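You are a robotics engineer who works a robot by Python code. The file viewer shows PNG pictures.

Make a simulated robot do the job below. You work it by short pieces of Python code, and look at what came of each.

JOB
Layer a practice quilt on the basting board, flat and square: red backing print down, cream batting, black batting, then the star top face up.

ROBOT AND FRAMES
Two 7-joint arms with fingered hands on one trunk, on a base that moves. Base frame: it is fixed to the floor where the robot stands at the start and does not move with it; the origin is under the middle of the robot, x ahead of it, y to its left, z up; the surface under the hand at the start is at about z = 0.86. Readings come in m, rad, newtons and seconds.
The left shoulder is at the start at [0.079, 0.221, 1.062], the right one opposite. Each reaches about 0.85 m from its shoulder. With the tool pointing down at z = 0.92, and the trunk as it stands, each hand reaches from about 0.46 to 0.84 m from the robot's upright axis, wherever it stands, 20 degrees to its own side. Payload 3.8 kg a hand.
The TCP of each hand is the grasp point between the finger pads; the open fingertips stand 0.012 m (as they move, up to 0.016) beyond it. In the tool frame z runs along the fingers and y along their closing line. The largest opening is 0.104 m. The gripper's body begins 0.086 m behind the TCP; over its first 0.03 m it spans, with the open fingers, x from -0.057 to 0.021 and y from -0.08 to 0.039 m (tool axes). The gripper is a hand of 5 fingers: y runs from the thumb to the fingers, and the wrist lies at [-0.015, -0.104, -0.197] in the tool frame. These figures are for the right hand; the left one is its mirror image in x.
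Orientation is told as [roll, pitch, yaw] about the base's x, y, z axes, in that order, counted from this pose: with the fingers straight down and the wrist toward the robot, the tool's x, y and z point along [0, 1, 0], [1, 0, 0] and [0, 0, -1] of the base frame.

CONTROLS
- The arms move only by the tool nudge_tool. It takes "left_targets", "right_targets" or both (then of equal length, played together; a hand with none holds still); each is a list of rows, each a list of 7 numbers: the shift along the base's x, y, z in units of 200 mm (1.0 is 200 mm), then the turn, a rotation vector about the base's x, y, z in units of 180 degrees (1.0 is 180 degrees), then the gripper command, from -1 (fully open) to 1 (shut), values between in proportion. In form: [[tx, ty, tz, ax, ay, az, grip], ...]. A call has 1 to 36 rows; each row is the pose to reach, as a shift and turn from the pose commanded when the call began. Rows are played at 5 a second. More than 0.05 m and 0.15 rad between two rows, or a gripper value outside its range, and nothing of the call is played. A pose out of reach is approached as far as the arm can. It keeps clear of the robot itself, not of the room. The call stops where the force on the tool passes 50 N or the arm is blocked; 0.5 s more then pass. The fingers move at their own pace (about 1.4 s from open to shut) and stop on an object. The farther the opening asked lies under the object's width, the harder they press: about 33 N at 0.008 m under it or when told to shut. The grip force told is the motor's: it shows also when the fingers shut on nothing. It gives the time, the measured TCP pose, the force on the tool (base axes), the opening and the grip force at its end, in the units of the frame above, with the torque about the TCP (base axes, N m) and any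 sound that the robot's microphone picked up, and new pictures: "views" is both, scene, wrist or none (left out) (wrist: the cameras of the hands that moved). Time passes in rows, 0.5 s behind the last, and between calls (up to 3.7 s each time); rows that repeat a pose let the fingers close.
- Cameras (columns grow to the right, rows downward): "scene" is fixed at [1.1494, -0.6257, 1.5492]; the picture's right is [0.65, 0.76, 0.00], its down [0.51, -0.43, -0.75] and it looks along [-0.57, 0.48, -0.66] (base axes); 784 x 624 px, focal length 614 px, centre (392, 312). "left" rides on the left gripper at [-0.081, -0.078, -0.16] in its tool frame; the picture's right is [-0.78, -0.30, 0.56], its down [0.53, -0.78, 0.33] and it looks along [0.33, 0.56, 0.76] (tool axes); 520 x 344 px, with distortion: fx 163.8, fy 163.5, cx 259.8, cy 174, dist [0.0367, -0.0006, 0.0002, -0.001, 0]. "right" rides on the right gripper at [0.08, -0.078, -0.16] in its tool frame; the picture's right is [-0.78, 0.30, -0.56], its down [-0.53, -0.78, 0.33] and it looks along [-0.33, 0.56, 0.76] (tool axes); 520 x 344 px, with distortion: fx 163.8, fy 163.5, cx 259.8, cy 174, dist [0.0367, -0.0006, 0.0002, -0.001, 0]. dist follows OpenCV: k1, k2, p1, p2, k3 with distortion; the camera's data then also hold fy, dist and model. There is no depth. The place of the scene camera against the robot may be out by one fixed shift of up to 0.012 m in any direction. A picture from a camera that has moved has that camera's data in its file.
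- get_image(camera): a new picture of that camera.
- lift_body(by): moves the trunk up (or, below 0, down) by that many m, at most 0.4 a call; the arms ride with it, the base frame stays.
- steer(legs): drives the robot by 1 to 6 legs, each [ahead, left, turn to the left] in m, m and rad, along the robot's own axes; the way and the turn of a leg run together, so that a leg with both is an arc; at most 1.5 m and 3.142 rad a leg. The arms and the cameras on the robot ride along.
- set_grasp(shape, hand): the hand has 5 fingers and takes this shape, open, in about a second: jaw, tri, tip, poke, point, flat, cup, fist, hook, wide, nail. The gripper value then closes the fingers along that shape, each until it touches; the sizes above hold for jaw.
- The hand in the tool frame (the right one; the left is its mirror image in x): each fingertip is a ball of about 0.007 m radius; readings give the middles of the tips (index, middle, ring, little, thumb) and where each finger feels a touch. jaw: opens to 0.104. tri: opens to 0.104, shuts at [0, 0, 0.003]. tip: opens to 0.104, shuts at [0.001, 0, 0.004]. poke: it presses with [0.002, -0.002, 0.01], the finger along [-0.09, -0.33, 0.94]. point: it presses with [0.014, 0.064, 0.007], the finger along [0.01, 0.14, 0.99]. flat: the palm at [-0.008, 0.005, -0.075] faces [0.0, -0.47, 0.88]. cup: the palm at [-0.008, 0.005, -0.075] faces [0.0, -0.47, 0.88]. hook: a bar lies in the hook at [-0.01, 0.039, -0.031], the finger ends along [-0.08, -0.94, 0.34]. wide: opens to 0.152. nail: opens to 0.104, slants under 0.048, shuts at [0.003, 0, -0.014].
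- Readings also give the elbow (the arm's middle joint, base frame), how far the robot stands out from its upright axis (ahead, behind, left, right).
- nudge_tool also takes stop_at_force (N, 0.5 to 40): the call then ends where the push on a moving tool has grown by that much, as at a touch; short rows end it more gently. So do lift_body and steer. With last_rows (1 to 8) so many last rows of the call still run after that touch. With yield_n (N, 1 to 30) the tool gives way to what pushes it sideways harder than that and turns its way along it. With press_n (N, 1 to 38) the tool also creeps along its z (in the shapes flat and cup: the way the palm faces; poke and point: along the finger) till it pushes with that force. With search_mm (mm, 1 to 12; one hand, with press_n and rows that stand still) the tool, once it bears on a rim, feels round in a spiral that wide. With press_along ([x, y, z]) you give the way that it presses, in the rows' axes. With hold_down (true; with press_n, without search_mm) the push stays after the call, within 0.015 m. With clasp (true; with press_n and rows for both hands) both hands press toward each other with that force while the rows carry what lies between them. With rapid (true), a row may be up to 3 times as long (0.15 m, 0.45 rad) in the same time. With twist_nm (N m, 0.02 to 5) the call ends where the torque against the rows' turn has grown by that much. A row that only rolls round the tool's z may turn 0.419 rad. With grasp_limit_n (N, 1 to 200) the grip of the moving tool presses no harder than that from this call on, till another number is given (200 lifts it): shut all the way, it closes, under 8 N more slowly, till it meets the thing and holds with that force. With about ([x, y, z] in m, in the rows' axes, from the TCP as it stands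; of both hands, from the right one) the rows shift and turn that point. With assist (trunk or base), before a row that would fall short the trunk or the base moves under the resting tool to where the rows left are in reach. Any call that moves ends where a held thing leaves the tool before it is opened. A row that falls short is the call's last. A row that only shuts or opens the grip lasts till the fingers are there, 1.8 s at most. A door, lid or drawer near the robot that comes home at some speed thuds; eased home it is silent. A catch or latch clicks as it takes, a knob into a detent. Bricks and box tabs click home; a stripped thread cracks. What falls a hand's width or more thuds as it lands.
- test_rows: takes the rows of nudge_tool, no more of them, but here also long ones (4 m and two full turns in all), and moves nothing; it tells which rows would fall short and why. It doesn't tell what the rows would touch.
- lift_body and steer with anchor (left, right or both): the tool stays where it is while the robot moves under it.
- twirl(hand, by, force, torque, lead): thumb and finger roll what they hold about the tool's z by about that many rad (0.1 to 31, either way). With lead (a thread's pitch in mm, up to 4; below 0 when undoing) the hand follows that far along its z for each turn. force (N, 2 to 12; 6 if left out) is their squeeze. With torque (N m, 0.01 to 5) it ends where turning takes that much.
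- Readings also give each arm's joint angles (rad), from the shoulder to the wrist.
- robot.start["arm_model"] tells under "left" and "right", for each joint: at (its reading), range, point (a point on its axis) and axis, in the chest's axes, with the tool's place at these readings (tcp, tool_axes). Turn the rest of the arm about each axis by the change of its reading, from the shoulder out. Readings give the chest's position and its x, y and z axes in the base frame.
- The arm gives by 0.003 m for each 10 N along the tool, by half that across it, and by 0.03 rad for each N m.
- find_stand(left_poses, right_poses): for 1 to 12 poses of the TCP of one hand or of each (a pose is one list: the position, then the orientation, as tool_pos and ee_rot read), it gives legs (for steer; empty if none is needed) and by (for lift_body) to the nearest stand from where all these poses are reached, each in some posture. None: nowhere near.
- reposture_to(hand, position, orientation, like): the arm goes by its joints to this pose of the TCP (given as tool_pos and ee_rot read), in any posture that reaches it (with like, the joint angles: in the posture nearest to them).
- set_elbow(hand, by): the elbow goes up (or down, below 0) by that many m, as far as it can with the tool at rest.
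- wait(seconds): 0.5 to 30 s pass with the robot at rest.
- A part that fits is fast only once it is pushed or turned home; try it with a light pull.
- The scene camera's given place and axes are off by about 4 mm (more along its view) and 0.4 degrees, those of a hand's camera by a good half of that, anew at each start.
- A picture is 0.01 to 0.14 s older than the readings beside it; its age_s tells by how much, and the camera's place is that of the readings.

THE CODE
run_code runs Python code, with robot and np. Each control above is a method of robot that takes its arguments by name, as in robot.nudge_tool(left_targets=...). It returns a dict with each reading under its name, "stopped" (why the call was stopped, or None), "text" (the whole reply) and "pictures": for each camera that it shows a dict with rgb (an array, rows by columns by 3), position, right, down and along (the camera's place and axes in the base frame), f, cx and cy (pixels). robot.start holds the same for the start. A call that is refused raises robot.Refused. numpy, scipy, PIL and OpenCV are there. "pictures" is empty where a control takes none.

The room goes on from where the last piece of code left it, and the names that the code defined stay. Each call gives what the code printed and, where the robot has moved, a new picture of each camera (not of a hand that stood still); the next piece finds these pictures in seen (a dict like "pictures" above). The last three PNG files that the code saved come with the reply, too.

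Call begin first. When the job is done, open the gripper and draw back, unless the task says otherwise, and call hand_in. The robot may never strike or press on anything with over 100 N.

Request:
begin()

```text
The code runs in /workdir/runs/start0.
time_s: 0.0
left_tool_pos: [0.4926, 0.1309, 1.1244]
left_ee_rot: [0.0, 0.001, 0.003]
left_wrist_force: [0.6, 0.2, -0.2]
left_wrist_torque: [0.01, -0.02, -0.01]
left_grip_width: 0.1036
left_gripper_force: 0.0
left_shape: jaw
left_fingertips: [[-0.0064, 0.058, 0.003], [0.011, 0.0597, 0.0037], [0.0279, 0.0598, -0.0002], [0.0433, 0.0566, -0.0192], [0.0001, -0.0596, 0.0022]]
left_joint angles: [1.916, 0.67, -0.864, 1.901, 1.251, -2.011, 1.007]
left_elbow: [0.3195, 0.3871, 1.106]
right_tool_pos: [0.4842, -0.2388, 1.1189]
right_ee_rot: [0.0, 0.0, 0.0]
right_wrist_force: [0.4, 0.0, -0.1]
right_wrist_torque: [0.0, -0.04, 0.01]
right_grip_width: 0.1034
right_gripper_force: 0.0
right_shape: jaw
right_fingertips: [[0.0059, 0.0582, 0.0029], [-0.011, 0.0595, 0.0034], [-0.0278, 0.0589, -0.0009], [-0.043, 0.0567, -0.0183], [-0.0001, -0.0588, 0.0017]]
right_joint angles: [0.143, 2.208, 0.653, 1.962, 1.932, -1.23, 0.747]
right_elbow: [0.1218, -0.4472, 1.2479]
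trunk travel left (down, up): [-0.15, 0.306]
robot x, y, heading: [-0.0021, 0.0021, -0.0]
stands out: [0.568, 0.323, 0.462, 0.525]
chest position: [0.0403, 0.0004, 1.0717]
chest axes: [[0.97, 0.0, -0.243], [0.0, 1.0, 0.0], [0.243, 0.0, 0.97]]
at 0 s; pictures: scene, right, left
```

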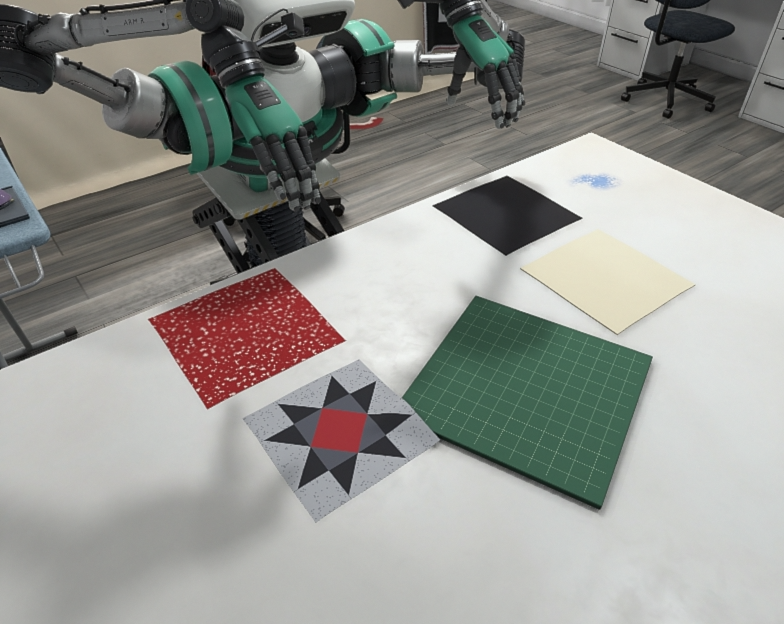

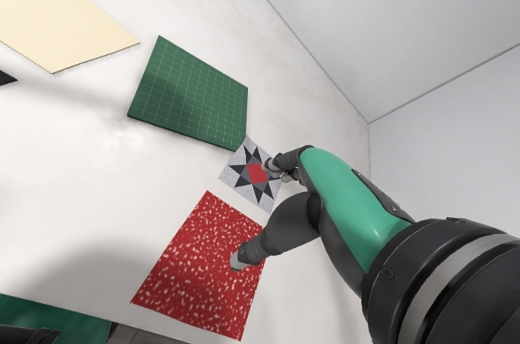

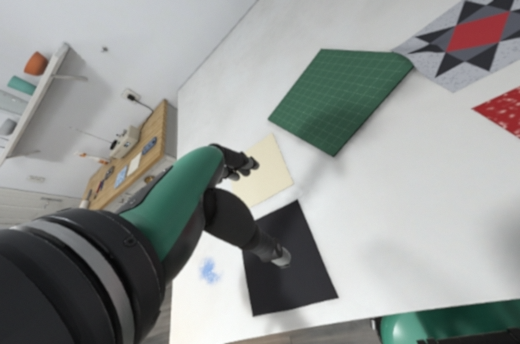

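```python
import numpy as np, cv2, json
from PIL import Image
print(robot.start.keys())
print(robot.start['arm_model'])
P=robot.start['pictures']
for k,v in P.items():
    print(k,{a:(b if a!='rgb' else b.shape) for a,b in v.items()})
def save(img,name,sc=1,box=None):
    im=Image.fromarray(np.asarray(img).astype(np.uint8))
    if box: im=im.crop(box)
    im=im.resize((int(im.width*sc),int(im.height*sc)),Image.BICUBIC)
    im.save(name)
save(P['scene']['rgb'],'a.png',3,(130,240,480,540))
save(P['scene']['rgb'],'b.png',3,(390,160,720,520))
```

```text
dict_keys(['stopped', 'text', 'time_s', 'left_tool_pos', 'left_ee_rot', 'left_wrist_force', 'left_wrist_torque', 'left_grip_width', 'left_gripper_force', 'left_shape', 'left_fingertips', 'left_joint angles', 'left_elbow', 'right_tool_pos', 'right_ee_rot', 'right_wrist_force', 'right_wrist_torque', 'right_grip_width', 'right_gripper_force', 'right_shape', 'right_fingertips', 'right_joint angles', 'right_elbow', 'trunk travel left (down, up)', 'robot x, y, heading', 'stands out', 'chest position', 'chest axes', 'pictures', 'arm_model'])
{'left': {'at': [1.91707, 0.66951, -0.86429, 1.89979, 1.2514, -2.0101, 1.00688], 'range': [[-1.15192, 2.96706], [-0.40143, 2.56563], [-2.56563, 2.56563], [0.03491, 2.51327], [-2.86234, 2.86234], [-2.00713, 2.00713], [-3.00197, 3.00197]], 'point': [[0.0396, 0.1521, 0.0002], [0.0396, 0.2211, 0.0002], [0.1043, 0.2755, 0.0235], [0.2616, 0.3847, 0.1008], [0.2816, 0.3161, 0.1831], [0.2756, 0.1455, 0.3266], [0.3184, 0.1455, 0.2921]], 'axis': [[0.0, -1.0, 0.0], [-0.3396, 0.0, 0.9406], [-0.7375, -0.6206, -0.2663], [0.6373, -0.509, -0.5786], [0.0267, 0.765, -0.6435], [-0.5312, -0.5345, -0.6574], [-0.7778, 0.0, 0.6285]], 'slides': [False, False, False, False, False, False, False], 'tcp': [0.4249, 0.1305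, 0.1607], 'tool_axes': [[0.0, 1.0, 0.0], [0.97, 0.0, 0.243], [0.243, 0.0, -0.97]]}, 'right': {'at': [0.14312, 2.20732, 0.65328, 1.96123, 1.9326, -1.23046, 0.74683], 'range': [[-1.15192, 2.96706], [-0.40143, 2.56563], [-2.56563, 2.56563], [0.03491, 2.51327], [-2.86234, 2.86234], [-2.00713, 2.00713], [-3.00197, 3.00197]], 'point': [[0.0396, -0.1521, 0.0002], [0.0396, -0.2211, 0.0002], [0.0322, -0.2915, 0.0517], [0.036, -0.4452, 0.1897], [0.1146, -0.396, 0.2469], [0.2695, -0.2532, 0.3202], [0.3123, -0.2532, 0.2856]], 'axis': [[0.0, -1.0, 0.0], [-0.9897, 0.0, -0.1429], [-0.085, -0.8042, 0.5883], [-0.6928, 0.472, 0.5452], [0.6945, 0.6401, 0.3285], [0.4266, -0.734, 0.5284], [0.7779, -0.0002, -0.6284]], 'slides': [False, False, False, False, False, False, False], 'tcp': [0.4188, -0.2383, 0.1543], 'tool_axes': [[0.0003, 1.0, 0.0], [0.97, -0.0003, 0.2431], [0.2431, 0.0, -0.97]]}}
scene {'position': array([ 1.1494, -0.6257,  1.5492]), 'right': array([0.6464, 0.763 , 0.    ]), 'down': array([ 0.5052, -0.4279, -0.7495]), 'along': array([-0.5719,  0.4844, -0.662 ]), 'f': 613.9, 'cx': 392.0, 'cy': 312.0, 'age_s': 0.026, 'rgb': (624, 784, 3)}
right {'position': array([ 0.4064, -0.1582,  1.2795]), 'right': array([ 0.2952, -0.7765,  0.5566]), 'down': array([-0.7767, -0.5344, -0.3334]), 'along': array([ 0.5563, -0.334 , -0.7608]), 'f': 163.8, 'cx': 259.8, 'cy': 174.0, 'fy': 163.5, 'dist': array([ 0.0367, -0.0006,  0.0002, -0.001 ,  0.    ]), 'model': 'radial', 'age_s': 0.044, 'rgb': (344, 520, 3)}
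left {'position': array([0.4135, 0.049 , 1.2843]), 'right': array([-0.2964, -0.777 , -0.5553]), 'down': array([-0.7771,  0.5342, -0.3329]), 'along': array([ 0.5553,  0.3329, -0.7621]), 'f': 163.8, 'cx': 259.8, 'cy': 174.0, 'fy': 163.5, 'dist': array([ 0.0367, -0.0006,  0.0002, -0.001 ,  0.    ]), 'model': 'radial', 'age_s': 0.045, 'rgb': (344, 520, 3)}
at 0 s; pictures: a.png, b.png
```

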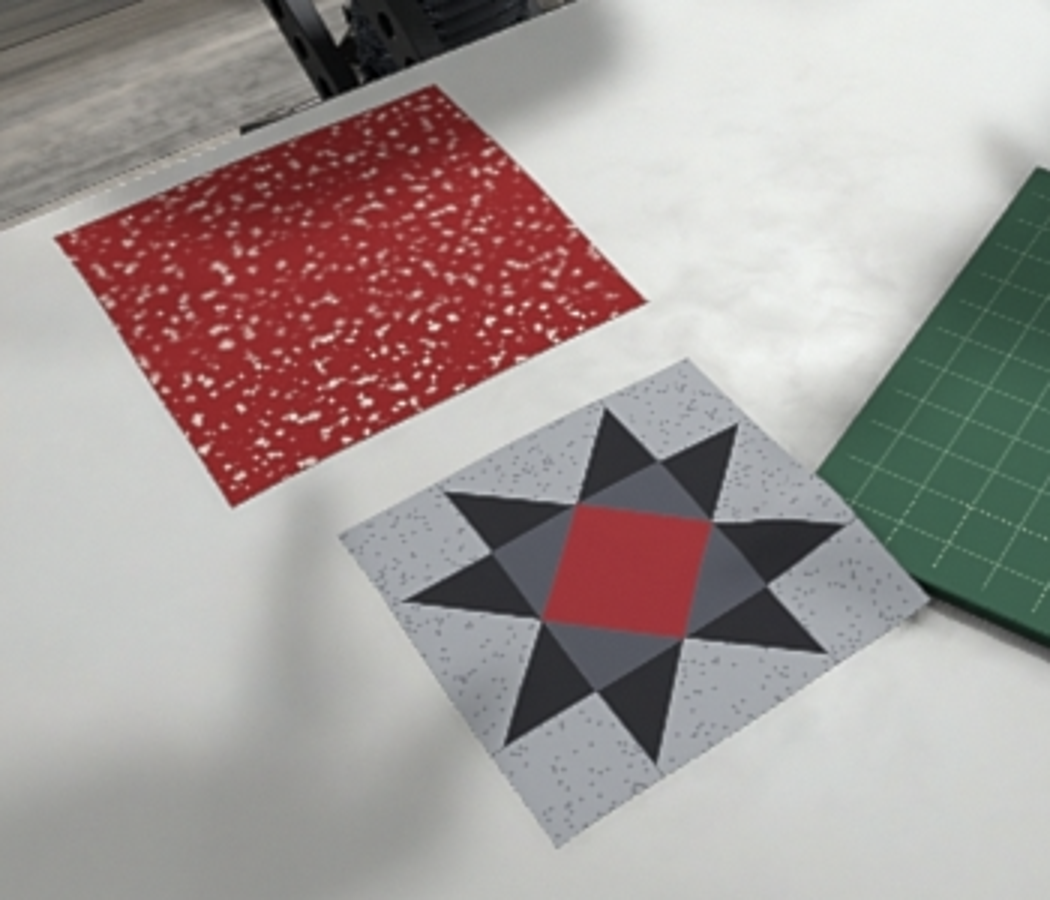

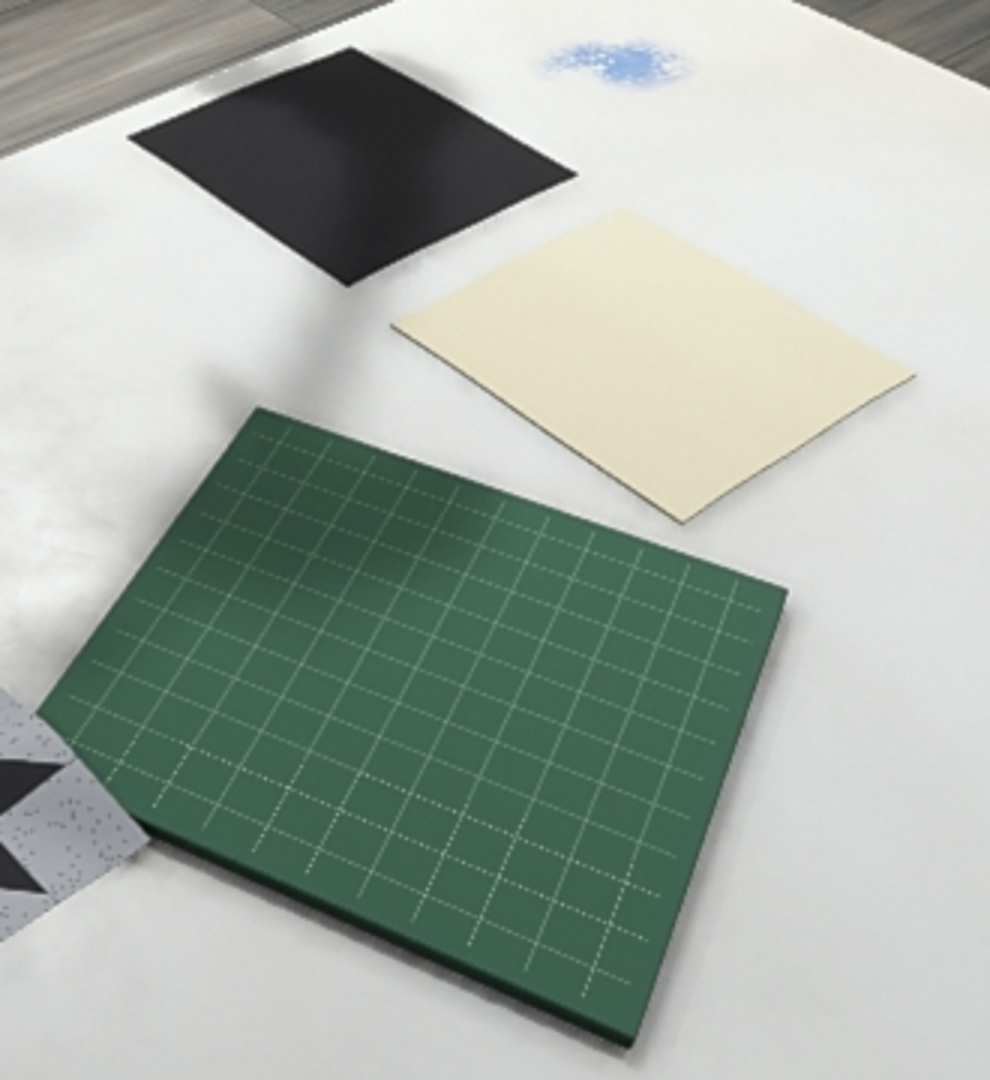

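```python
def ray(c,u,v):
    if 'dist' in c:
        K=np.array([[c['f'],0,c['cx']],[0,c['fy'],c['cy']],[0,0,1]])
        x,y=cv2.undistortPoints(np.array([[[u,v]]],float),K,np.array(c['dist'])).ravel()
    else:
        x,y=(u-c['cx'])/c['f'],(v-c['cy'])/c['f']
    d=c['right']*x+c['down']*y+c['along']
    return d/np.linalg.norm(d)
def px2w(c,u,v,z=0.86):
    d=ray(c,u,v); t=(z-c['position'][2])/d[2]
    return c['position']+t*d
def w2px(c,p):
    p=np.asarray(p,float); q=p-c['position']
    X=q@c['right'];Y=q@c['down'];Z=q@c['along']
    Z=np.where(Z>1e-3,Z,np.nan)
    x=X/Z;y=Y/Z
    if 'dist' in c:
        k1,k2,p1,p2,k3=c['dist'];r2=x*x+y*y
        g=1+k1*r2+k2*r2**2+k3*r2**3
        x,y=x*g+2*p1*x*y+p2*(r2+2*x*x),y*g+p1*(r2+2*y*y)+2*p2*x*y
        bad=r2>9
        x=np.where(bad,np.nan,x)
        return np.stack([c['cx']+c['f']*x,c['cy']+c['fy']*y],-1)
    return np.stack([c['cx']+c['f']*x,c['cy']+c['f']*y],-1)
def tri(obs):
    A=np.zeros((3,3));b=np.zeros(3)
    for c,u,v in obs:
        d=ray(c,u,v);M=np.eye(3)-np.outer(d,d);A+=M;b+=M@c['position']
    p=np.linalg.solve(A,b)
    return p,[np.linalg.norm(np.cross(p-c['position'],ray(c,u,v))) for c,u,v in obs]
def ortho(c,z=0.86,xr=(0.28,0.98),yr=(-0.55,0.5),res=0.001,grid=0.05):
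    xs=np.arange(xr[1],xr[0],-res);ys=np.arange(yr[1],yr[0],-res)
    Y,X=np.meshgrid(ys,xs)
    uv=w2px(c,np.stack([X,Y,np.full_like(X,z)],-1))
    uv=np.nan_to_num(uv,nan=-100).astype(np.float32)
    im=cv2.remap(np.ascontiguousarray(c['rgb']),uv[...,0],uv[...,1],cv2.INTER_CUBIC)
    if grid:
        ov=im.copy()
        for x in np.arange(np.ceil(xr[0]/grid)*grid,xr[1],grid):
            r=int(round((xr[1]-x)/res));cv2.line(ov,(0,r),(im.shape[1],r),(0,120,255),1)
        for y in np.arange(np.ceil(yr[0]/grid)*grid,yr[1],grid):
            r=int(round((yr[1]-y)/res));cv2.line(ov,(r,0),(r,im.shape[0]),(0,120,255),1)
        im=cv2.addWeighted(im,0.7,ov,0.3,0)
        for x in np.arange(np.ceil(xr[0]/grid)*grid,xr[1],grid):
            r=int(round((xr[1]-x)/res));cv2.putText(im,'%.2f'%x,(0,r-2),0,0.35,(0,0,255),1)
        for y in np.arange(np.ceil(yr[0]/grid)*grid,yr[1],grid):
            r=int(round((yr[1]-y)/res));cv2.putText(im,'%.2f'%y,(r+1,10),0,0.35,(0,0,255),1)
    return im
np.set_printoptions(precision=4,suppress=True,linewidth=160)
S=P['scene']
def A_(x,y): return (130+x/3-0.33,240+y/3-0.33)
def B_(x,y): return (390+x/3-0.33,160+y/3-0.33)
C={'red':[A_(54,238),A_(434,85),A_(648,301),A_(233,508)],
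'star':[A_(339,538),A_(686,359),A_(930,600),A_(556,848)],
'black':[B_(128,137),B_(351,47),B_(578,174),B_(348,287)],
'cream':[B_(390,325),B_(623,206),B_(916,375),B_(682,522)],
'board':[B_(258,407),B_(788,591),B_(634,1040)]}
for k,v in C.items():
    W=np.array([px2w(S,*p,z=0.872 if k=='board' else 0.86) for p in v]);print(k,W,np.linalg.norm(W-np.roll(W,1,0),axis=1),W.mean(0),sep='\n')
print(tri([(S,*C['red'][0]),(P['right'],240,341)]))
print(tri([(S,*C['red'][1]),(P['right'],130,302)]))
print(tri([(S,*C['red'][2]),(P['right'],207,190)]))
print(tri([(S,*C['black'][0]),(P['left'],338,297)]))
print(tri([(S,*C['black'][3]),(P['left'],298,199),(P['right'],18,80)]))
print(tri([(S,*C['board'][0]),(P['left'],334,156),(P['right'],127,114)]))
print(tri([(S,*C['board'][1]),(P['left'],268,119),(P['right'],159,35)]))
print(tri([(S,*C['board'][2]),(P['left'],322,49),(P['right'],248,88)]))
save(ortho(S),'a.png');save(ortho(P['right']),'b.png');save(ortho(P['left']),'c.png')
```

```text
red
[[ 0.3031 -0.445   0.86  ]
 [ 0.32   -0.2078  0.86  ]
 [ 0.5578 -0.2225  0.86  ]
 [ 0.5431 -0.4603  0.86  ]]
[0.2405 0.2378 0.2382 0.2383]
[ 0.431  -0.3339  0.86  ]
star
[[ 0.592  -0.4307  0.86  ]
 [ 0.6052 -0.2335  0.86  ]
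 [ 0.7983 -0.2426  0.86  ]
 [ 0.7894 -0.4441  0.86  ]]
[0.1979 0.1976 0.1933 0.2017]
[ 0.6962 -0.3377  0.86  ]
black
[[0.3495 0.1634 0.86  ]
 [0.3649 0.3795 0.86  ]
 [0.5834 0.3658 0.86  ]
 [0.5695 0.1476 0.86  ]]
[0.2205 0.2166 0.2189 0.2187]
[0.4668 0.2641 0.86  ]
cream
[[0.6127 0.1377 0.86  ]
 [0.6268 0.3566 0.86  ]
 [0.8475 0.3391 0.86  ]
 [0.8319 0.1241 0.86  ]]
[0.2196 0.2194 0.2214 0.2156]
[0.7297 0.2394 0.86  ]
board
[[ 0.6243  0.0075  0.872 ]
 [ 0.9027  0.1085  0.872 ]
 [ 1.0049 -0.1673  0.872 ]]
[0.4188 0.2961 0.2941]
[ 0.844  -0.0171  0.872 ]
(array([ 0.3143, -0.4427,  0.8628]), [np.float64(0.006248023499946761), np.float64(0.006248023499946888)])
(array([ 0.33  , -0.2058,  0.8641]), [np.float64(0.006436840221798272), np.float64(0.006436840221798087)])
(array([ 0.5668, -0.2214,  0.8675]), [np.float64(0.0060302051666288985), np.float64(0.006030205166628806)])
(array([0.359 , 0.1635, 0.8654]), [np.float64(0.0068264016673416405), np.float64(0.006826401667341665)])
(array([0.576 , 0.1484, 0.8676]), [np.float64(0.0071172489232279494), np.float64(0.0037976705441942113), np.float64(0.004471810538239009)])
(array([0.627 , 0.014 , 0.8738]), [np.float64(0.00711460229012603), np.float64(0.003300277602992918), np.float64(0.00515359328862794)])
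(array([0.9032, 0.1167, 0.8725]), [np.float64(0.0062111730777332655), np.float64(0.0032492958297589366), np.float64(0.00681606962475072)])
(array([ 1.0071, -0.1598,  0.8709]), [np.float64(0.006427923862525824), np.float64(0.004748661581449717), np.float64(0.006794095075864174)])
at 0 s; pictures: a.png, b.png, c.png
```

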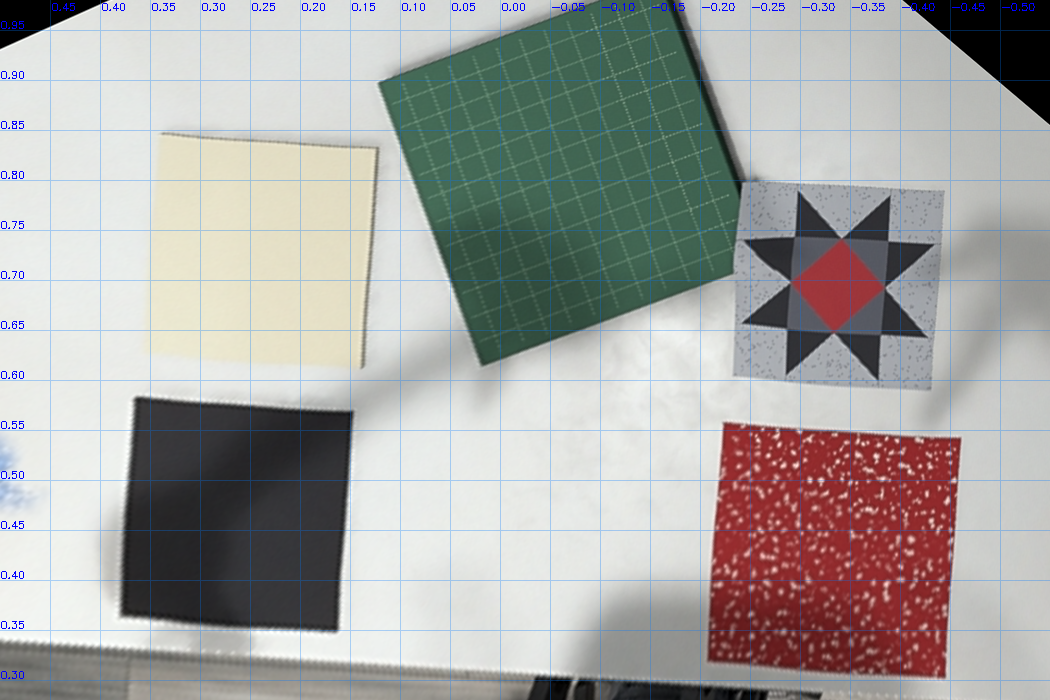

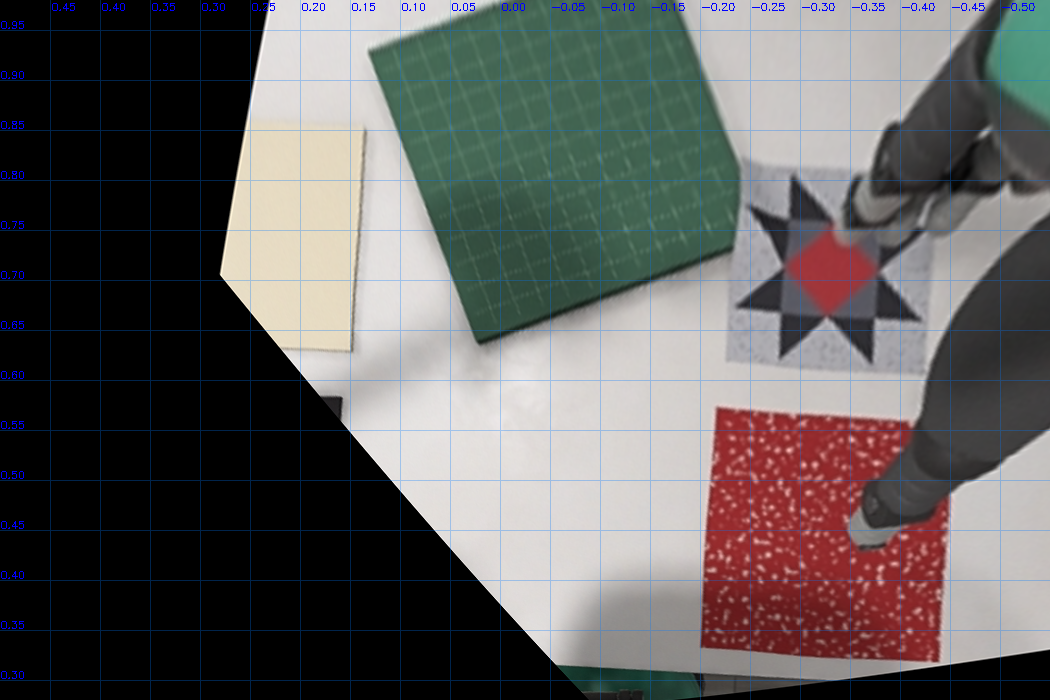

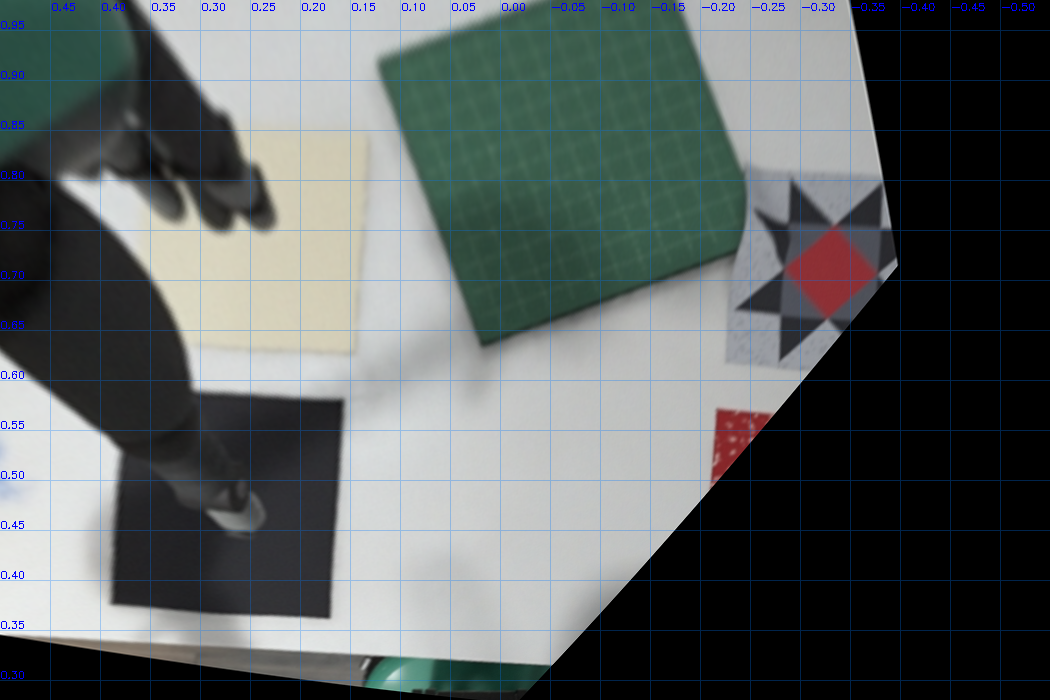

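```python
from scipy.spatial.transform import Rotation as Rot, Slerp
R0=np.array([[0,1,0],[1,0,0],[0,0,-1.]]).T
D=np.pi/180
last=robot.start
def E(r=0,p=0,y=0): return Rot.from_euler('xyz',[r,p,y],degrees=True)
def pose(h,r=None):
    r=r or last
    return np.array(r[h+'_tool_pos'],float),Rot.from_euler('xyz',r[h+'_ee_rot'])
def row(h,p,R,g):
    p0,Q=pose(h)
    return list((np.array(p)-p0)/0.2)+list((R*Q.inv()).as_rotvec()/np.pi)+[g]
def test(h,p,R):
    r=robot.test_rows(**{h+'_targets':[row(h,p,R,-1)]});return r
r=test('right',[0.75,-0.22,0.875],E(0,0,20));print(r)
for h,p,R in [('right',[0.75,-0.22,0.875],E(0,0,65)),('left',[0.67,0.0,0.875],E(0,0,-25)),('right',[0.97,-0.14,1.11],E(0,0,20)),('right',[0.97,-0.14,1.11],E(0,-40,50)),('left',[0.89,0.08,1.11],E(0,-40,-10)),('right',[0.33,-0.43,0.87],E(0,0,0)),('right',[0.55,-0.44,0.87],E(0,0,30)),('left',[0.56,-0.23,0.87],E(0,0,-45))]:
    print(h,p,R.as_euler('xyz',degrees=True),test(h,p,R)['text'])
```

```text
{'stopped': None, 'text': 'right hand would fall short: row 1 (row 1: joint 1, 2 at its end (1 is at the shoulder); short by 0.005 m and 0.0 rad; another posture of the arm reaches the last pose; with assist the robot looks for a place from which the rows are in reach)\nright fingertips at the last pose, as now bent (base frame): [[0.803, -0.194, 0.873], [0.809, -0.21, 0.872], [0.815, -0.226, 0.876], [0.818, -0.24, 0.895], [0.695, -0.24, 0.874]]', 'right hand would fall short': 'row 1 (row 1: joint 1, 2 at its end (1 is at the shoulder); short by 0.005 m and 0.0 rad; another posture of the arm reaches the last pose; with assist the robot looks for a place from which the rows are in reach)', 'right fingertips at the last pose, as now bent (base frame)': [[0.803, -0.194, 0.873], [0.809, -0.21, 0.872], [0.815, -0.226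, 0.876], [0.818, -0.24, 0.895], [0.695, -0.24, 0.874]], 'pictures': {}}
right [0.75, -0.22, 0.875] [ 0.  0. 65.] right hand would fall short: row 1 (row 1: joint 1, 2 at its end (1 is at the shoulder); short by 0.053 m and 0.157 rad; the last pose is in reach with the trunk moved by -0.1 m; with assist the robot looks for a place from which the rows are in reach)
right fingertips at the last pose, as now bent (base frame): [[0.769, -0.164, 0.873], [0.785, -0.171, 0.872], [0.801, -0.178, 0.876], [0.813, -0.186, 0.895], [0.725, -0.273, 0.874]]
left [0.67, 0.0, 0.875] [  0.   0. -25.] every row is in reach
left fingertips at the last pose, as now bent (base frame): [[0.719, -0.031, 0.872], [0.727, -0.016, 0.871], [0.735, -0.001, 0.875], [0.739, 0.014, 0.894], [0.616, 0.025, 0.873]]
right [0.97, -0.14, 1.11] [ 0.  0. 20.] right hand would fall short: row 1 (row 1: joint 2 at its end (1 is at the shoulder); short by 0.291 m and 0.209 rad; no clear posture reaches the last pose from here; it does with the base 0.3 m ahead and 0.0 to the left; with assist the robot looks for a place from which the rows are in reach)
right fingertips at the last pose, as now bent (base frame): [[1.023, -0.114, 1.108], [1.029, -0.13, 1.107], [1.035, -0.146, 1.111], [1.038, -0.16, 1.13], [0.915, -0.16, 1.109]]
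right [0.97, -0.14, 1.11] [  0. -40.  50.] right hand would fall short: row 1 (row 1: joint 2 at its end (1 is at the shoulder); short by 0.205 m and 0.454 rad; no clear posture reaches the last pose from here; it does with the base 0.3 m ahead and 0.0 to the left; with assist the robot looks for a place from which the rows are in reach)
right fingertips at the last pose, as now bent (base frame): [[0.995, -0.1, 1.146], [1.009, -0.11, 1.145], [1.021, -0.123, 1.149], [1.023, -0.143, 1.162], [0.942, -0.173, 1.071]]
left [0.89, 0.08, 1.11] [  0. -40. -10.] left hand would fall short: row 1 (row 1: the arm is stretched; short by 0.009 m and 0.017 rad; the last pose is in reach with the trunk moved by -0.05 m; with assist the robot looks for a place from which the rows are in reach)
left fingertips at the last pose, as now bent (base frame): [[0.934, 0.065, 1.145], [0.938, 0.082, 1.145], [0.939, 0.099, 1.149], [0.928, 0.116, 1.161], [0.846, 0.087, 1.07]]
right [0.33, -0.43, 0.87] [0. 0. 0.] every row is in reach
right fingertips at the last pose, as now bent (base frame): [[0.388, -0.423, 0.868], [0.389, -0.44, 0.867], [0.389, -0.457, 0.871], [0.387, -0.472, 0.89], [0.271, -0.429, 0.869]]
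right [0.55, -0.44, 0.87] [ 0.  0. 30.] every row is in reach
right fingertips at the last pose, as now bent (base frame): [[0.597, -0.405, 0.868], [0.607, -0.42, 0.867], [0.615, -0.434, 0.871], [0.621, -0.448, 0.89], [0.499, -0.469, 0.869]]
left [0.56, -0.23, 0.87] [  0.   0. -45.] every row is in reach
left fingertips at the last pose, as now bent (base frame): [[0.596, -0.276, 0.867], [0.609, -0.265, 0.866], [0.621, -0.253, 0.87], [0.63, -0.241, 0.889], [0.518, -0.189, 0.868]]
at 0 s; pictures: scene
```

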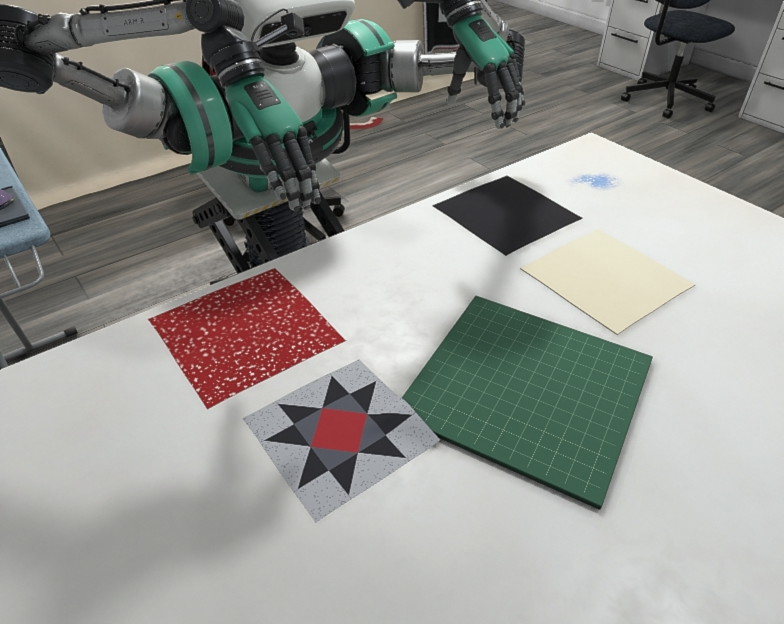

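```python
save(S['rgb'],'a.png',3,(100,0,480,310))
AM=robot.start['arm_model']
def fk(h,q,full=False):
    m=AM[h];R=np.eye(3);t=np.zeros(3);pts=[];axs=[]
    for i in range(7):
        a=np.array(m['axis'][i]);a=a/np.linalg.norm(a);p=np.array(m['point'][i])
        pts.append(R@p+t);axs.append(R@a)
        Ri=Rot.from_rotvec(a*(q[i]-m['at'][i])).as_matrix()
        t=R@(p-Ri@p)+t;R=R@Ri
    tcp=R@np.array(m['tcp'])+t
    T=R@np.array(m['tool_axes']).T
    return (tcp,T,np.array(pts),np.array(axs)) if full else (tcp,T)
def chest(r=None):
    r=r or last
    return np.array(r['chest position']),Rot.from_matrix(np.array(r['chest axes']).T).as_matrix()
cp,cR=chest()
for h in ('left','right'):
    p,T=fk(h,last[h+'_joint angles']);print(cp+cR@p,cR@T)
    print(fk(h,np.zeros(7),True))
print(robot.find_stand(left_poses=[[0.67,0.0,0.875,0,0,-0.2],[0.89,0.08,1.11,0,-0.5,0]],right_poses=[[0.75,-0.22,0.875,0,0,0.9],[0.97,-0.14,1.11,0,-0.5,0.7]]))
print(robot.find_stand(right_poses=[[0.75,-0.22,0.875,0,0,0.9],[0.9,-0.16,1.08,0,-0.6,0.7]]))
```

```text
[0.4914 0.1311 1.1239] [[-0.0004  1.     -0.0004]
 [ 1.      0.0004  0.0009]
 [ 0.0009 -0.0004 -1.    ]]
(array([ 0.0046,  0.2061, -0.8402]), array([[-0.0001,  0.7989, -0.6015],
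       [ 1.    ,  0.0001, -0.    ],
       [ 0.    , -0.6015, -0.7989]]), array([[ 0.0396,  0.1521,  0.0002],
       [ 0.0396,  0.2211,  0.0002],
       [ 0.0396,  0.2211, -0.0875],
       [ 0.0692,  0.2212, -0.2918],
       [ 0.0397,  0.2211, -0.3968],
       [ 0.0398,  0.2211, -0.6198],
       [ 0.0398,  0.2211, -0.6747]]), array([[ 0.    , -1.    ,  0.    ],
       [ 1.    ,  0.    ,  0.0002],
       [-0.0002, -0.    ,  1.    ],
       [ 0.    , -1.    , -0.0001],
       [-0.0002, -0.    ,  1.    ],
       [ 0.0001, -1.    , -0.0001],
       [-0.0003, -0.    ,  1.    ]]))
[ 0.484  -0.2378  1.1193] [[-0.0001  1.      0.0001]
 [ 1.      0.0001 -0.0012]
 [-0.0013  0.0001 -1.    ]]
(array([ 0.0047, -0.2061, -0.8401]), array([[-0.0001,  0.7987, -0.6018],
       [ 1.    ,  0.0001,  0.    ],
       [ 0.    , -0.6018, -0.7987]]), array([[ 0.0396, -0.1521,  0.0002],
       [ 0.0396, -0.2211,  0.0002],
       [ 0.0397, -0.2211, -0.0873],
       [ 0.0693, -0.2211, -0.2918],
       [ 0.0398, -0.2211, -0.3967],
       [ 0.0399, -0.2211, -0.6197],
       [ 0.0399, -0.2211, -0.6748]]), array([[ 0.    , -1.    ,  0.    ],
       [-1.    ,  0.    , -0.0003],
       [ 0.0002,  0.    , -1.    ],
       [ 0.    , -1.    , -0.0001],
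       [ 0.0002, -0.    , -1.    ],
       [ 0.0001, -1.    , -0.    ],
       [ 0.0001,  0.0001, -1.    ]]))
{'stopped': None, 'text': 'legs: None\nby: None', 'legs': None, 'by': None, 'pictures': {}}
{'stopped': None, 'text': 'legs: [[0.075, -0.075, 0.0], [0.0, 0.0, 0.524]]\nby: 0.0', 'legs': [[0.075, -0.075, 0.0], [0.0, 0.0, 0.524]], 'by': 0.0, 'pictures': {}}
at 0 s; pictures: scene, a.png
```

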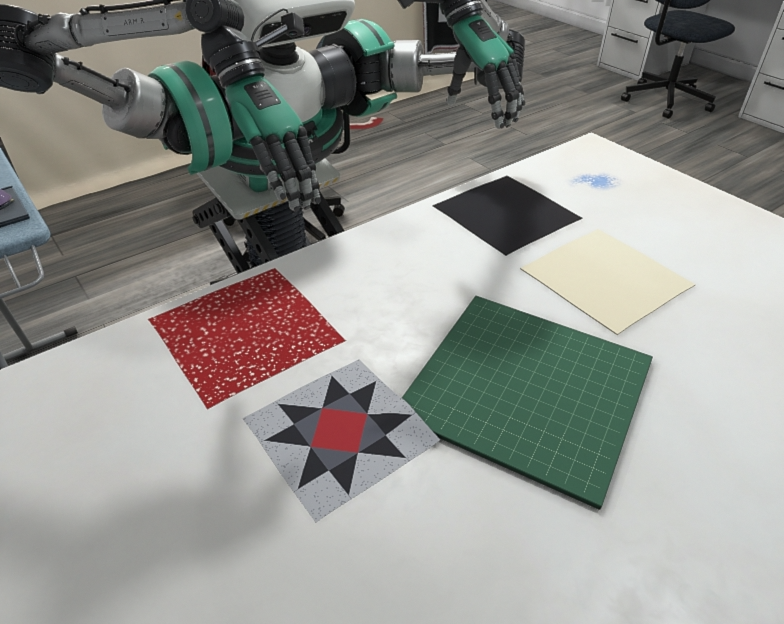

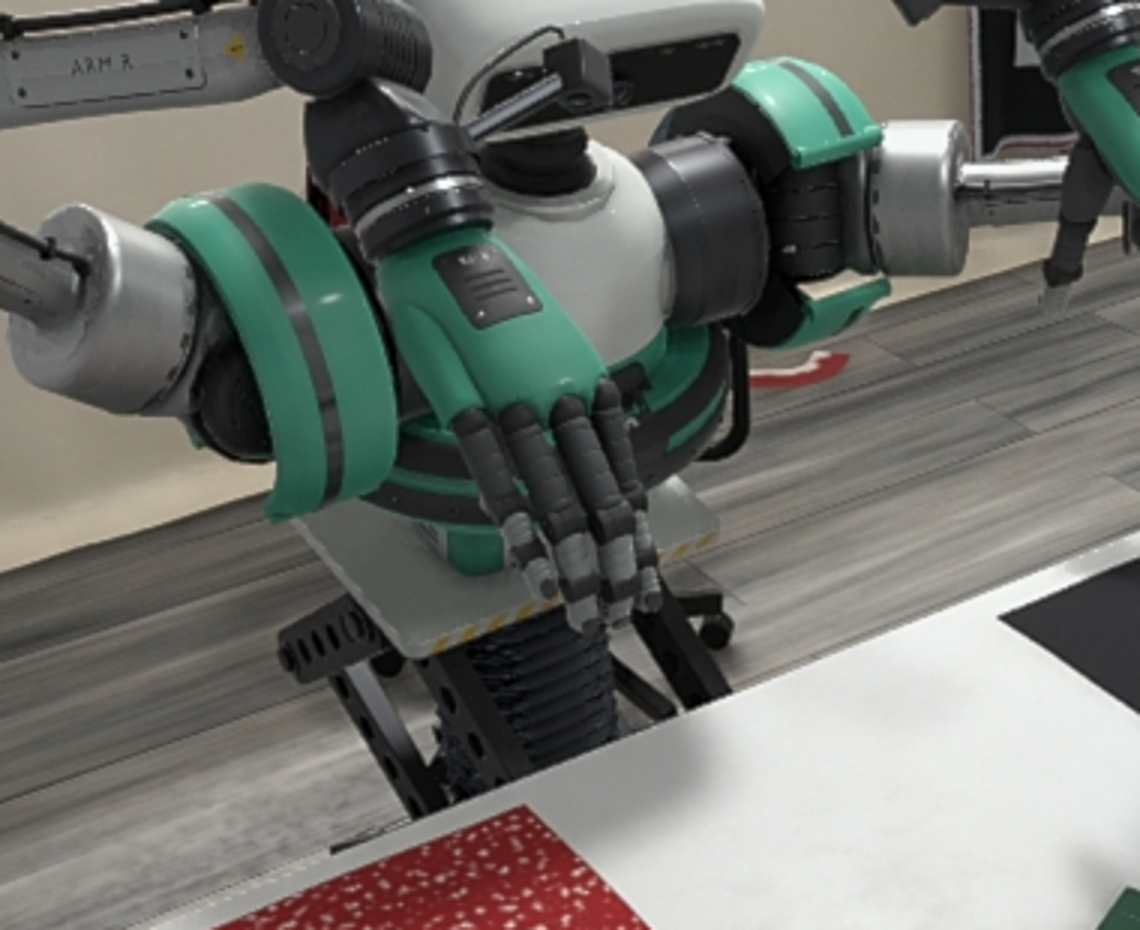

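```python
G={'left':-1.0,'right':-1.0}
def upd(r,show=True):
    global last
    if 'left_tool_pos' in r or 'right_tool_pos' in r:
        last={**last,**r}
    if show: st(r)
    return r
def st(r=None):
    r=r or last
    print('t',r.get('time_s'),'stopped:',r.get('stopped'))
    for k in r:
        if 'short' in k or 'sound' in k or 'heard' in k: print('  ',k,r[k])
    for h in ('left','right'):
        if h+'_tool_pos' in r:
            print('  ',h,np.array(r[h+'_tool_pos']),np.round(np.array(r[h+'_ee_rot'])/D,1),'F',r[h+'_wrist_force'],'w',r[h+'_grip_width'],'gf',r[h+'_gripper_force'],'q',np.round(r[h+'_joint angles'],2))
def mkrows(h,wps,ns):
    p0,Q0=pose(h);rows=[];pp,Qp,gp=p0,Q0,G[h]
    for (p,Q,g),n in zip(wps,ns):
        p=pp if p is None else np.array(p,float);Q=Qp if Q is None else Q;g=gp if g is None else g
        rv=(Q*Qp.inv()).as_rotvec()
        for i in range(1,n+1):
            s=i/n
            Qi=Rot.from_rotvec(rv*s)*Qp
            rows.append([float(x) for x in list((pp+(p-pp)*s-p0)/0.2)+list((Qi*Q0.inv()).as_rotvec()/np.pi)+[gp+(g-gp)*s]])
        pp,Qp,gp=p,Q,g
    return rows
def nsteps(h,wps,dp,da):
    pp,Qp=pose(h);ns=[]
    for p,Q,g in wps:
        p=pp if p is None else np.array(p,float);Q=Qp if Q is None else Q
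        ns.append(int(max(1,np.ceil(np.linalg.norm(p-pp)/dp),np.ceil((Q*Qp.inv()).magnitude()/da))));pp,Qp=p,Q
    return np.array(ns)
def plan(left=None,right=None,dp=0.03,da=0.11,hold=0):
    W={h:(w if isinstance(w,list) else [w]) for h,w in (('left',left),('right',right)) if w is not None}
    ns=np.max([nsteps(h,w,dp,da) for h,w in W.items()],0)
    out={}
    for h,w in W.items():
        rows=mkrows(h,w,ns);rows+=[rows[-1]]*hold;out[h+'_targets']=rows
    return out
def tst(left=None,right=None,**k):
    pl=plan(left,right,**k);r=robot.test_rows(**pl)
    t='\n'.join(l for l in r['text'].split('\n') if 'fingertips' not in l);return t
def mv(left=None,right=None,dp=0.03,da=0.11,hold=0,show=True,**kw):
    pl=plan(left,right,dp,da,hold)
    r=robot.nudge_tool(**pl,**kw)
    for k,v in pl.items(): G[k.split('_')[0]]=v[-1][6]
    return upd(r,show)
w=([0.45,0.13,1.12],E(0,0,-75),-1)
print(tst(left=w))
r=mv(left=w)
print(r['text'])
```

```text
every row is in reach
t 2.8 stopped: None
   left [0.4495 0.1297 1.1191] [  0.3   0.  -75.3] F [-0.5, -0.4, 0.1] w 0.1036 gf 0.0 q [ 1.79  0.8  -0.75  1.77  1.92 -1.72 -0.2 ]
   right [ 0.4844 -0.2389  1.119 ] [0. 0. 0.] F [0.4, 0.3, 0.0] w 0.1034 gf 0.1 q [ 0.14  2.21  0.65  1.96  1.93 -1.23  0.75]
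time_s: 2.8
left_tool_pos: [0.4495, 0.1297, 1.1191]
left_ee_rot: [0.005, 0.0, -1.314]
left_wrist_force: [-0.5, -0.4, 0.1]
left_wrist_torque: [0.01, 0.02, 0.0]
left_grip_width: 0.1036
left_gripper_force: 0.0
left_shape: jaw
left_fingertips: [[-0.0064, 0.058, 0.003], [0.011, 0.0597, 0.0037], [0.0279, 0.0598, -0.0002], [0.0433, 0.0566, -0.0192], [0.0001, -0.0596, 0.0022]]
left_joint angles: [1.791, 0.803, -0.75, 1.773, 1.916, -1.724, -0.197]
left_elbow: [0.2948, 0.4165, 1.0819]
right_tool_pos: [0.4844, -0.2389, 1.119]
right_ee_rot: [0.0, 0.0, 0.0]
right_wrist_force: [0.4, 0.3, 0.0]
right_wrist_torque: [0.02, 0.01, 0.01]
right_grip_width: 0.1034
right_gripper_force: 0.1
right_shape: jaw
right_fingertips: [[0.0059, 0.0582, 0.0029], [-0.011, 0.0595, 0.0034], [-0.0278, 0.0589, -0.0009], [-0.043, 0.0567, -0.0183], [-0.0001, -0.0588, 0.0017]]
right_joint angles: [0.138, 2.208, 0.651, 1.963, 1.93, -1.225, 0.749]
right_elbow: [0.1216, -0.4429, 1.2512]
left joints allow a turn about the tool's z of: [1.222, -2.967]
trunk travel left (down, up): [-0.15, 0.306]
robot x, y, heading: [-0.0021, 0.0021, -0.0]
stands out: [0.561, 0.323, 0.497, 0.525]
chest position: [0.0394, -0.0003, 1.0729]
chest axes: [[0.9706, 0.0, -0.2406], [0.0, 1.0, 0.0001], [0.2406, -0.0001, 0.9706]]
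at 3 s; pictures: scene, left
```

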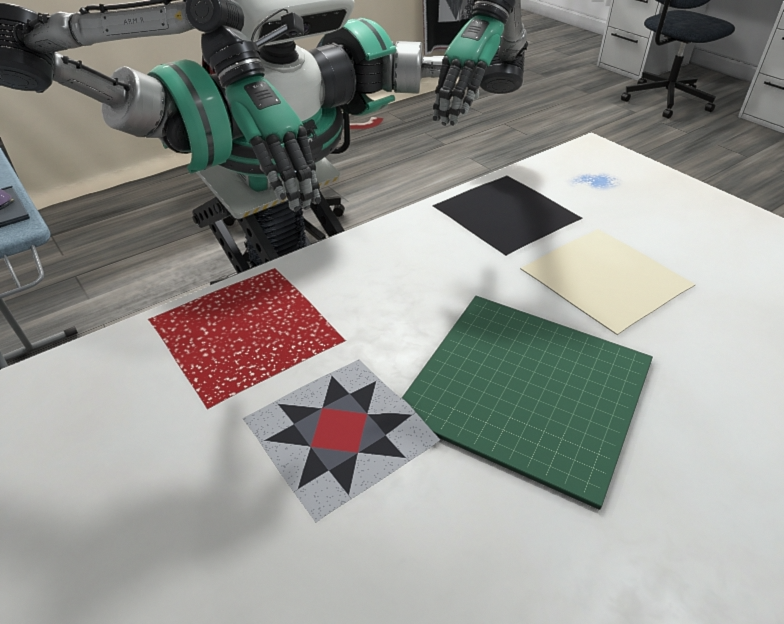

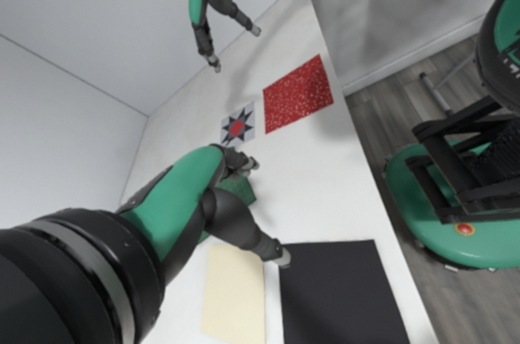

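```python
L1=seen['left'];save(L1['rgb'],'a.png',2)
for w in [([0.36,0.2,1.02],E(0,0,-60),-1),([0.33,0.22,1.0],E(0,0,-40),-1),([0.33,0.22,1.0],E(0,-20,-60),-1)]:
    print(tst(left=w))
print(px2w(L1,385,170,0.2),px2w(L1,470,75,1.0),L1['position'])
```

```text
every row is in reach
left hand would fall short: row 7 (row 7: joint 4 at its end (1 is at the shoulder); short by 0.013 m and 0.035 rad; the last pose is in reach with the trunk moved by -0.05 m; with assist the robot looks for a place from which the rows are in reach)
every row is in reach
[ 0.2072 -0.1922  0.2   ] [ 0.192 -0.006  1.   ] [0.3509 0.1847 1.2792]
at 3 s; pictures: scene, a.png
```

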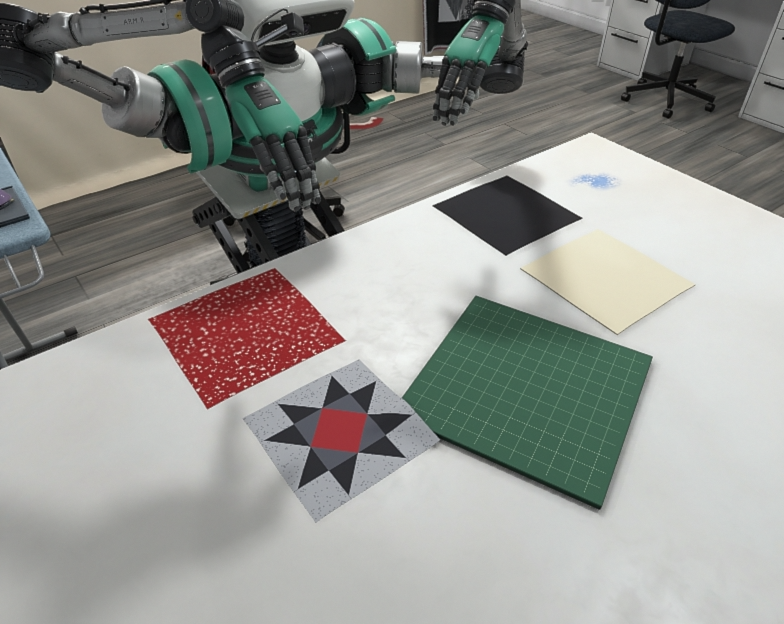

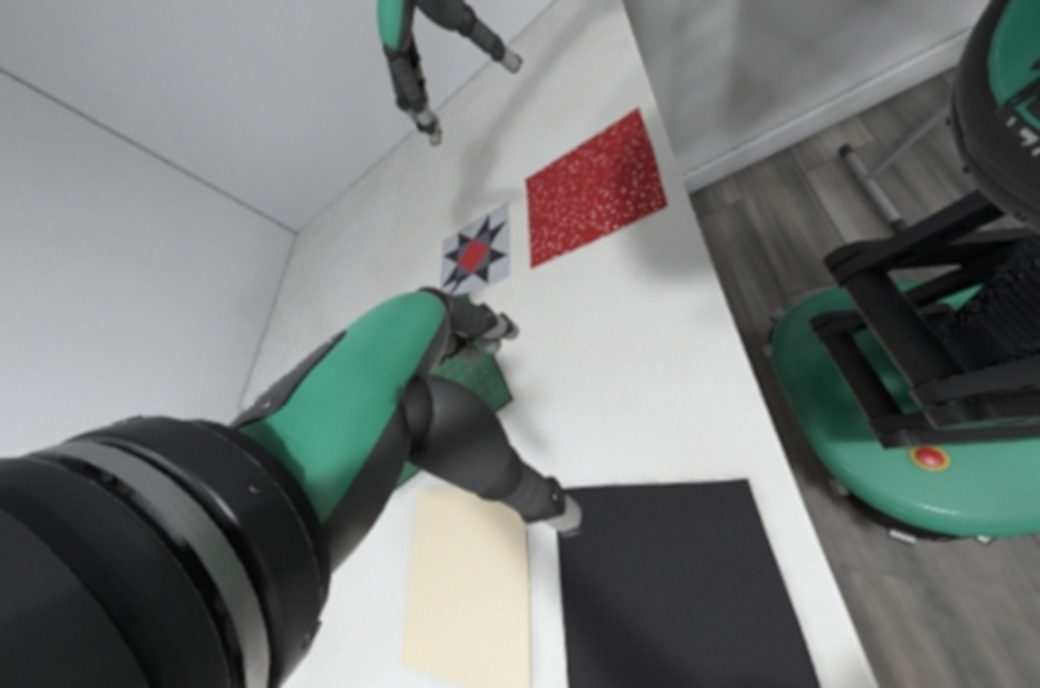

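```python
r=mv(left=([0.33,0.22,1.0],E(0,-20,-60),-1),views='wrist')
L2=r['pictures']['left'];print(L2['position']);save(L2['rgb'],'a.png',2.2)
```

```text
t 4.7 stopped: None
   left [0.3315 0.2196 1.0003] [ -0.2 -20.2 -59.9] F [-0.4, -0.2, 0.2] w 0.1036 gf 0.1 q [ 1.53  2.15 -0.99  2.51  2.63 -0.87 -0.87]
   right [ 0.4837 -0.2386  1.1194] [0. 0. 0.] F [0.6, 0.9, -0.4] w 0.1034 gf 0.0 q [ 0.14  2.21  0.65  1.96  1.94 -1.23  0.74]
[0.1977 0.2913 1.1234]
at 5 s; pictures: scene, left, a.png
```

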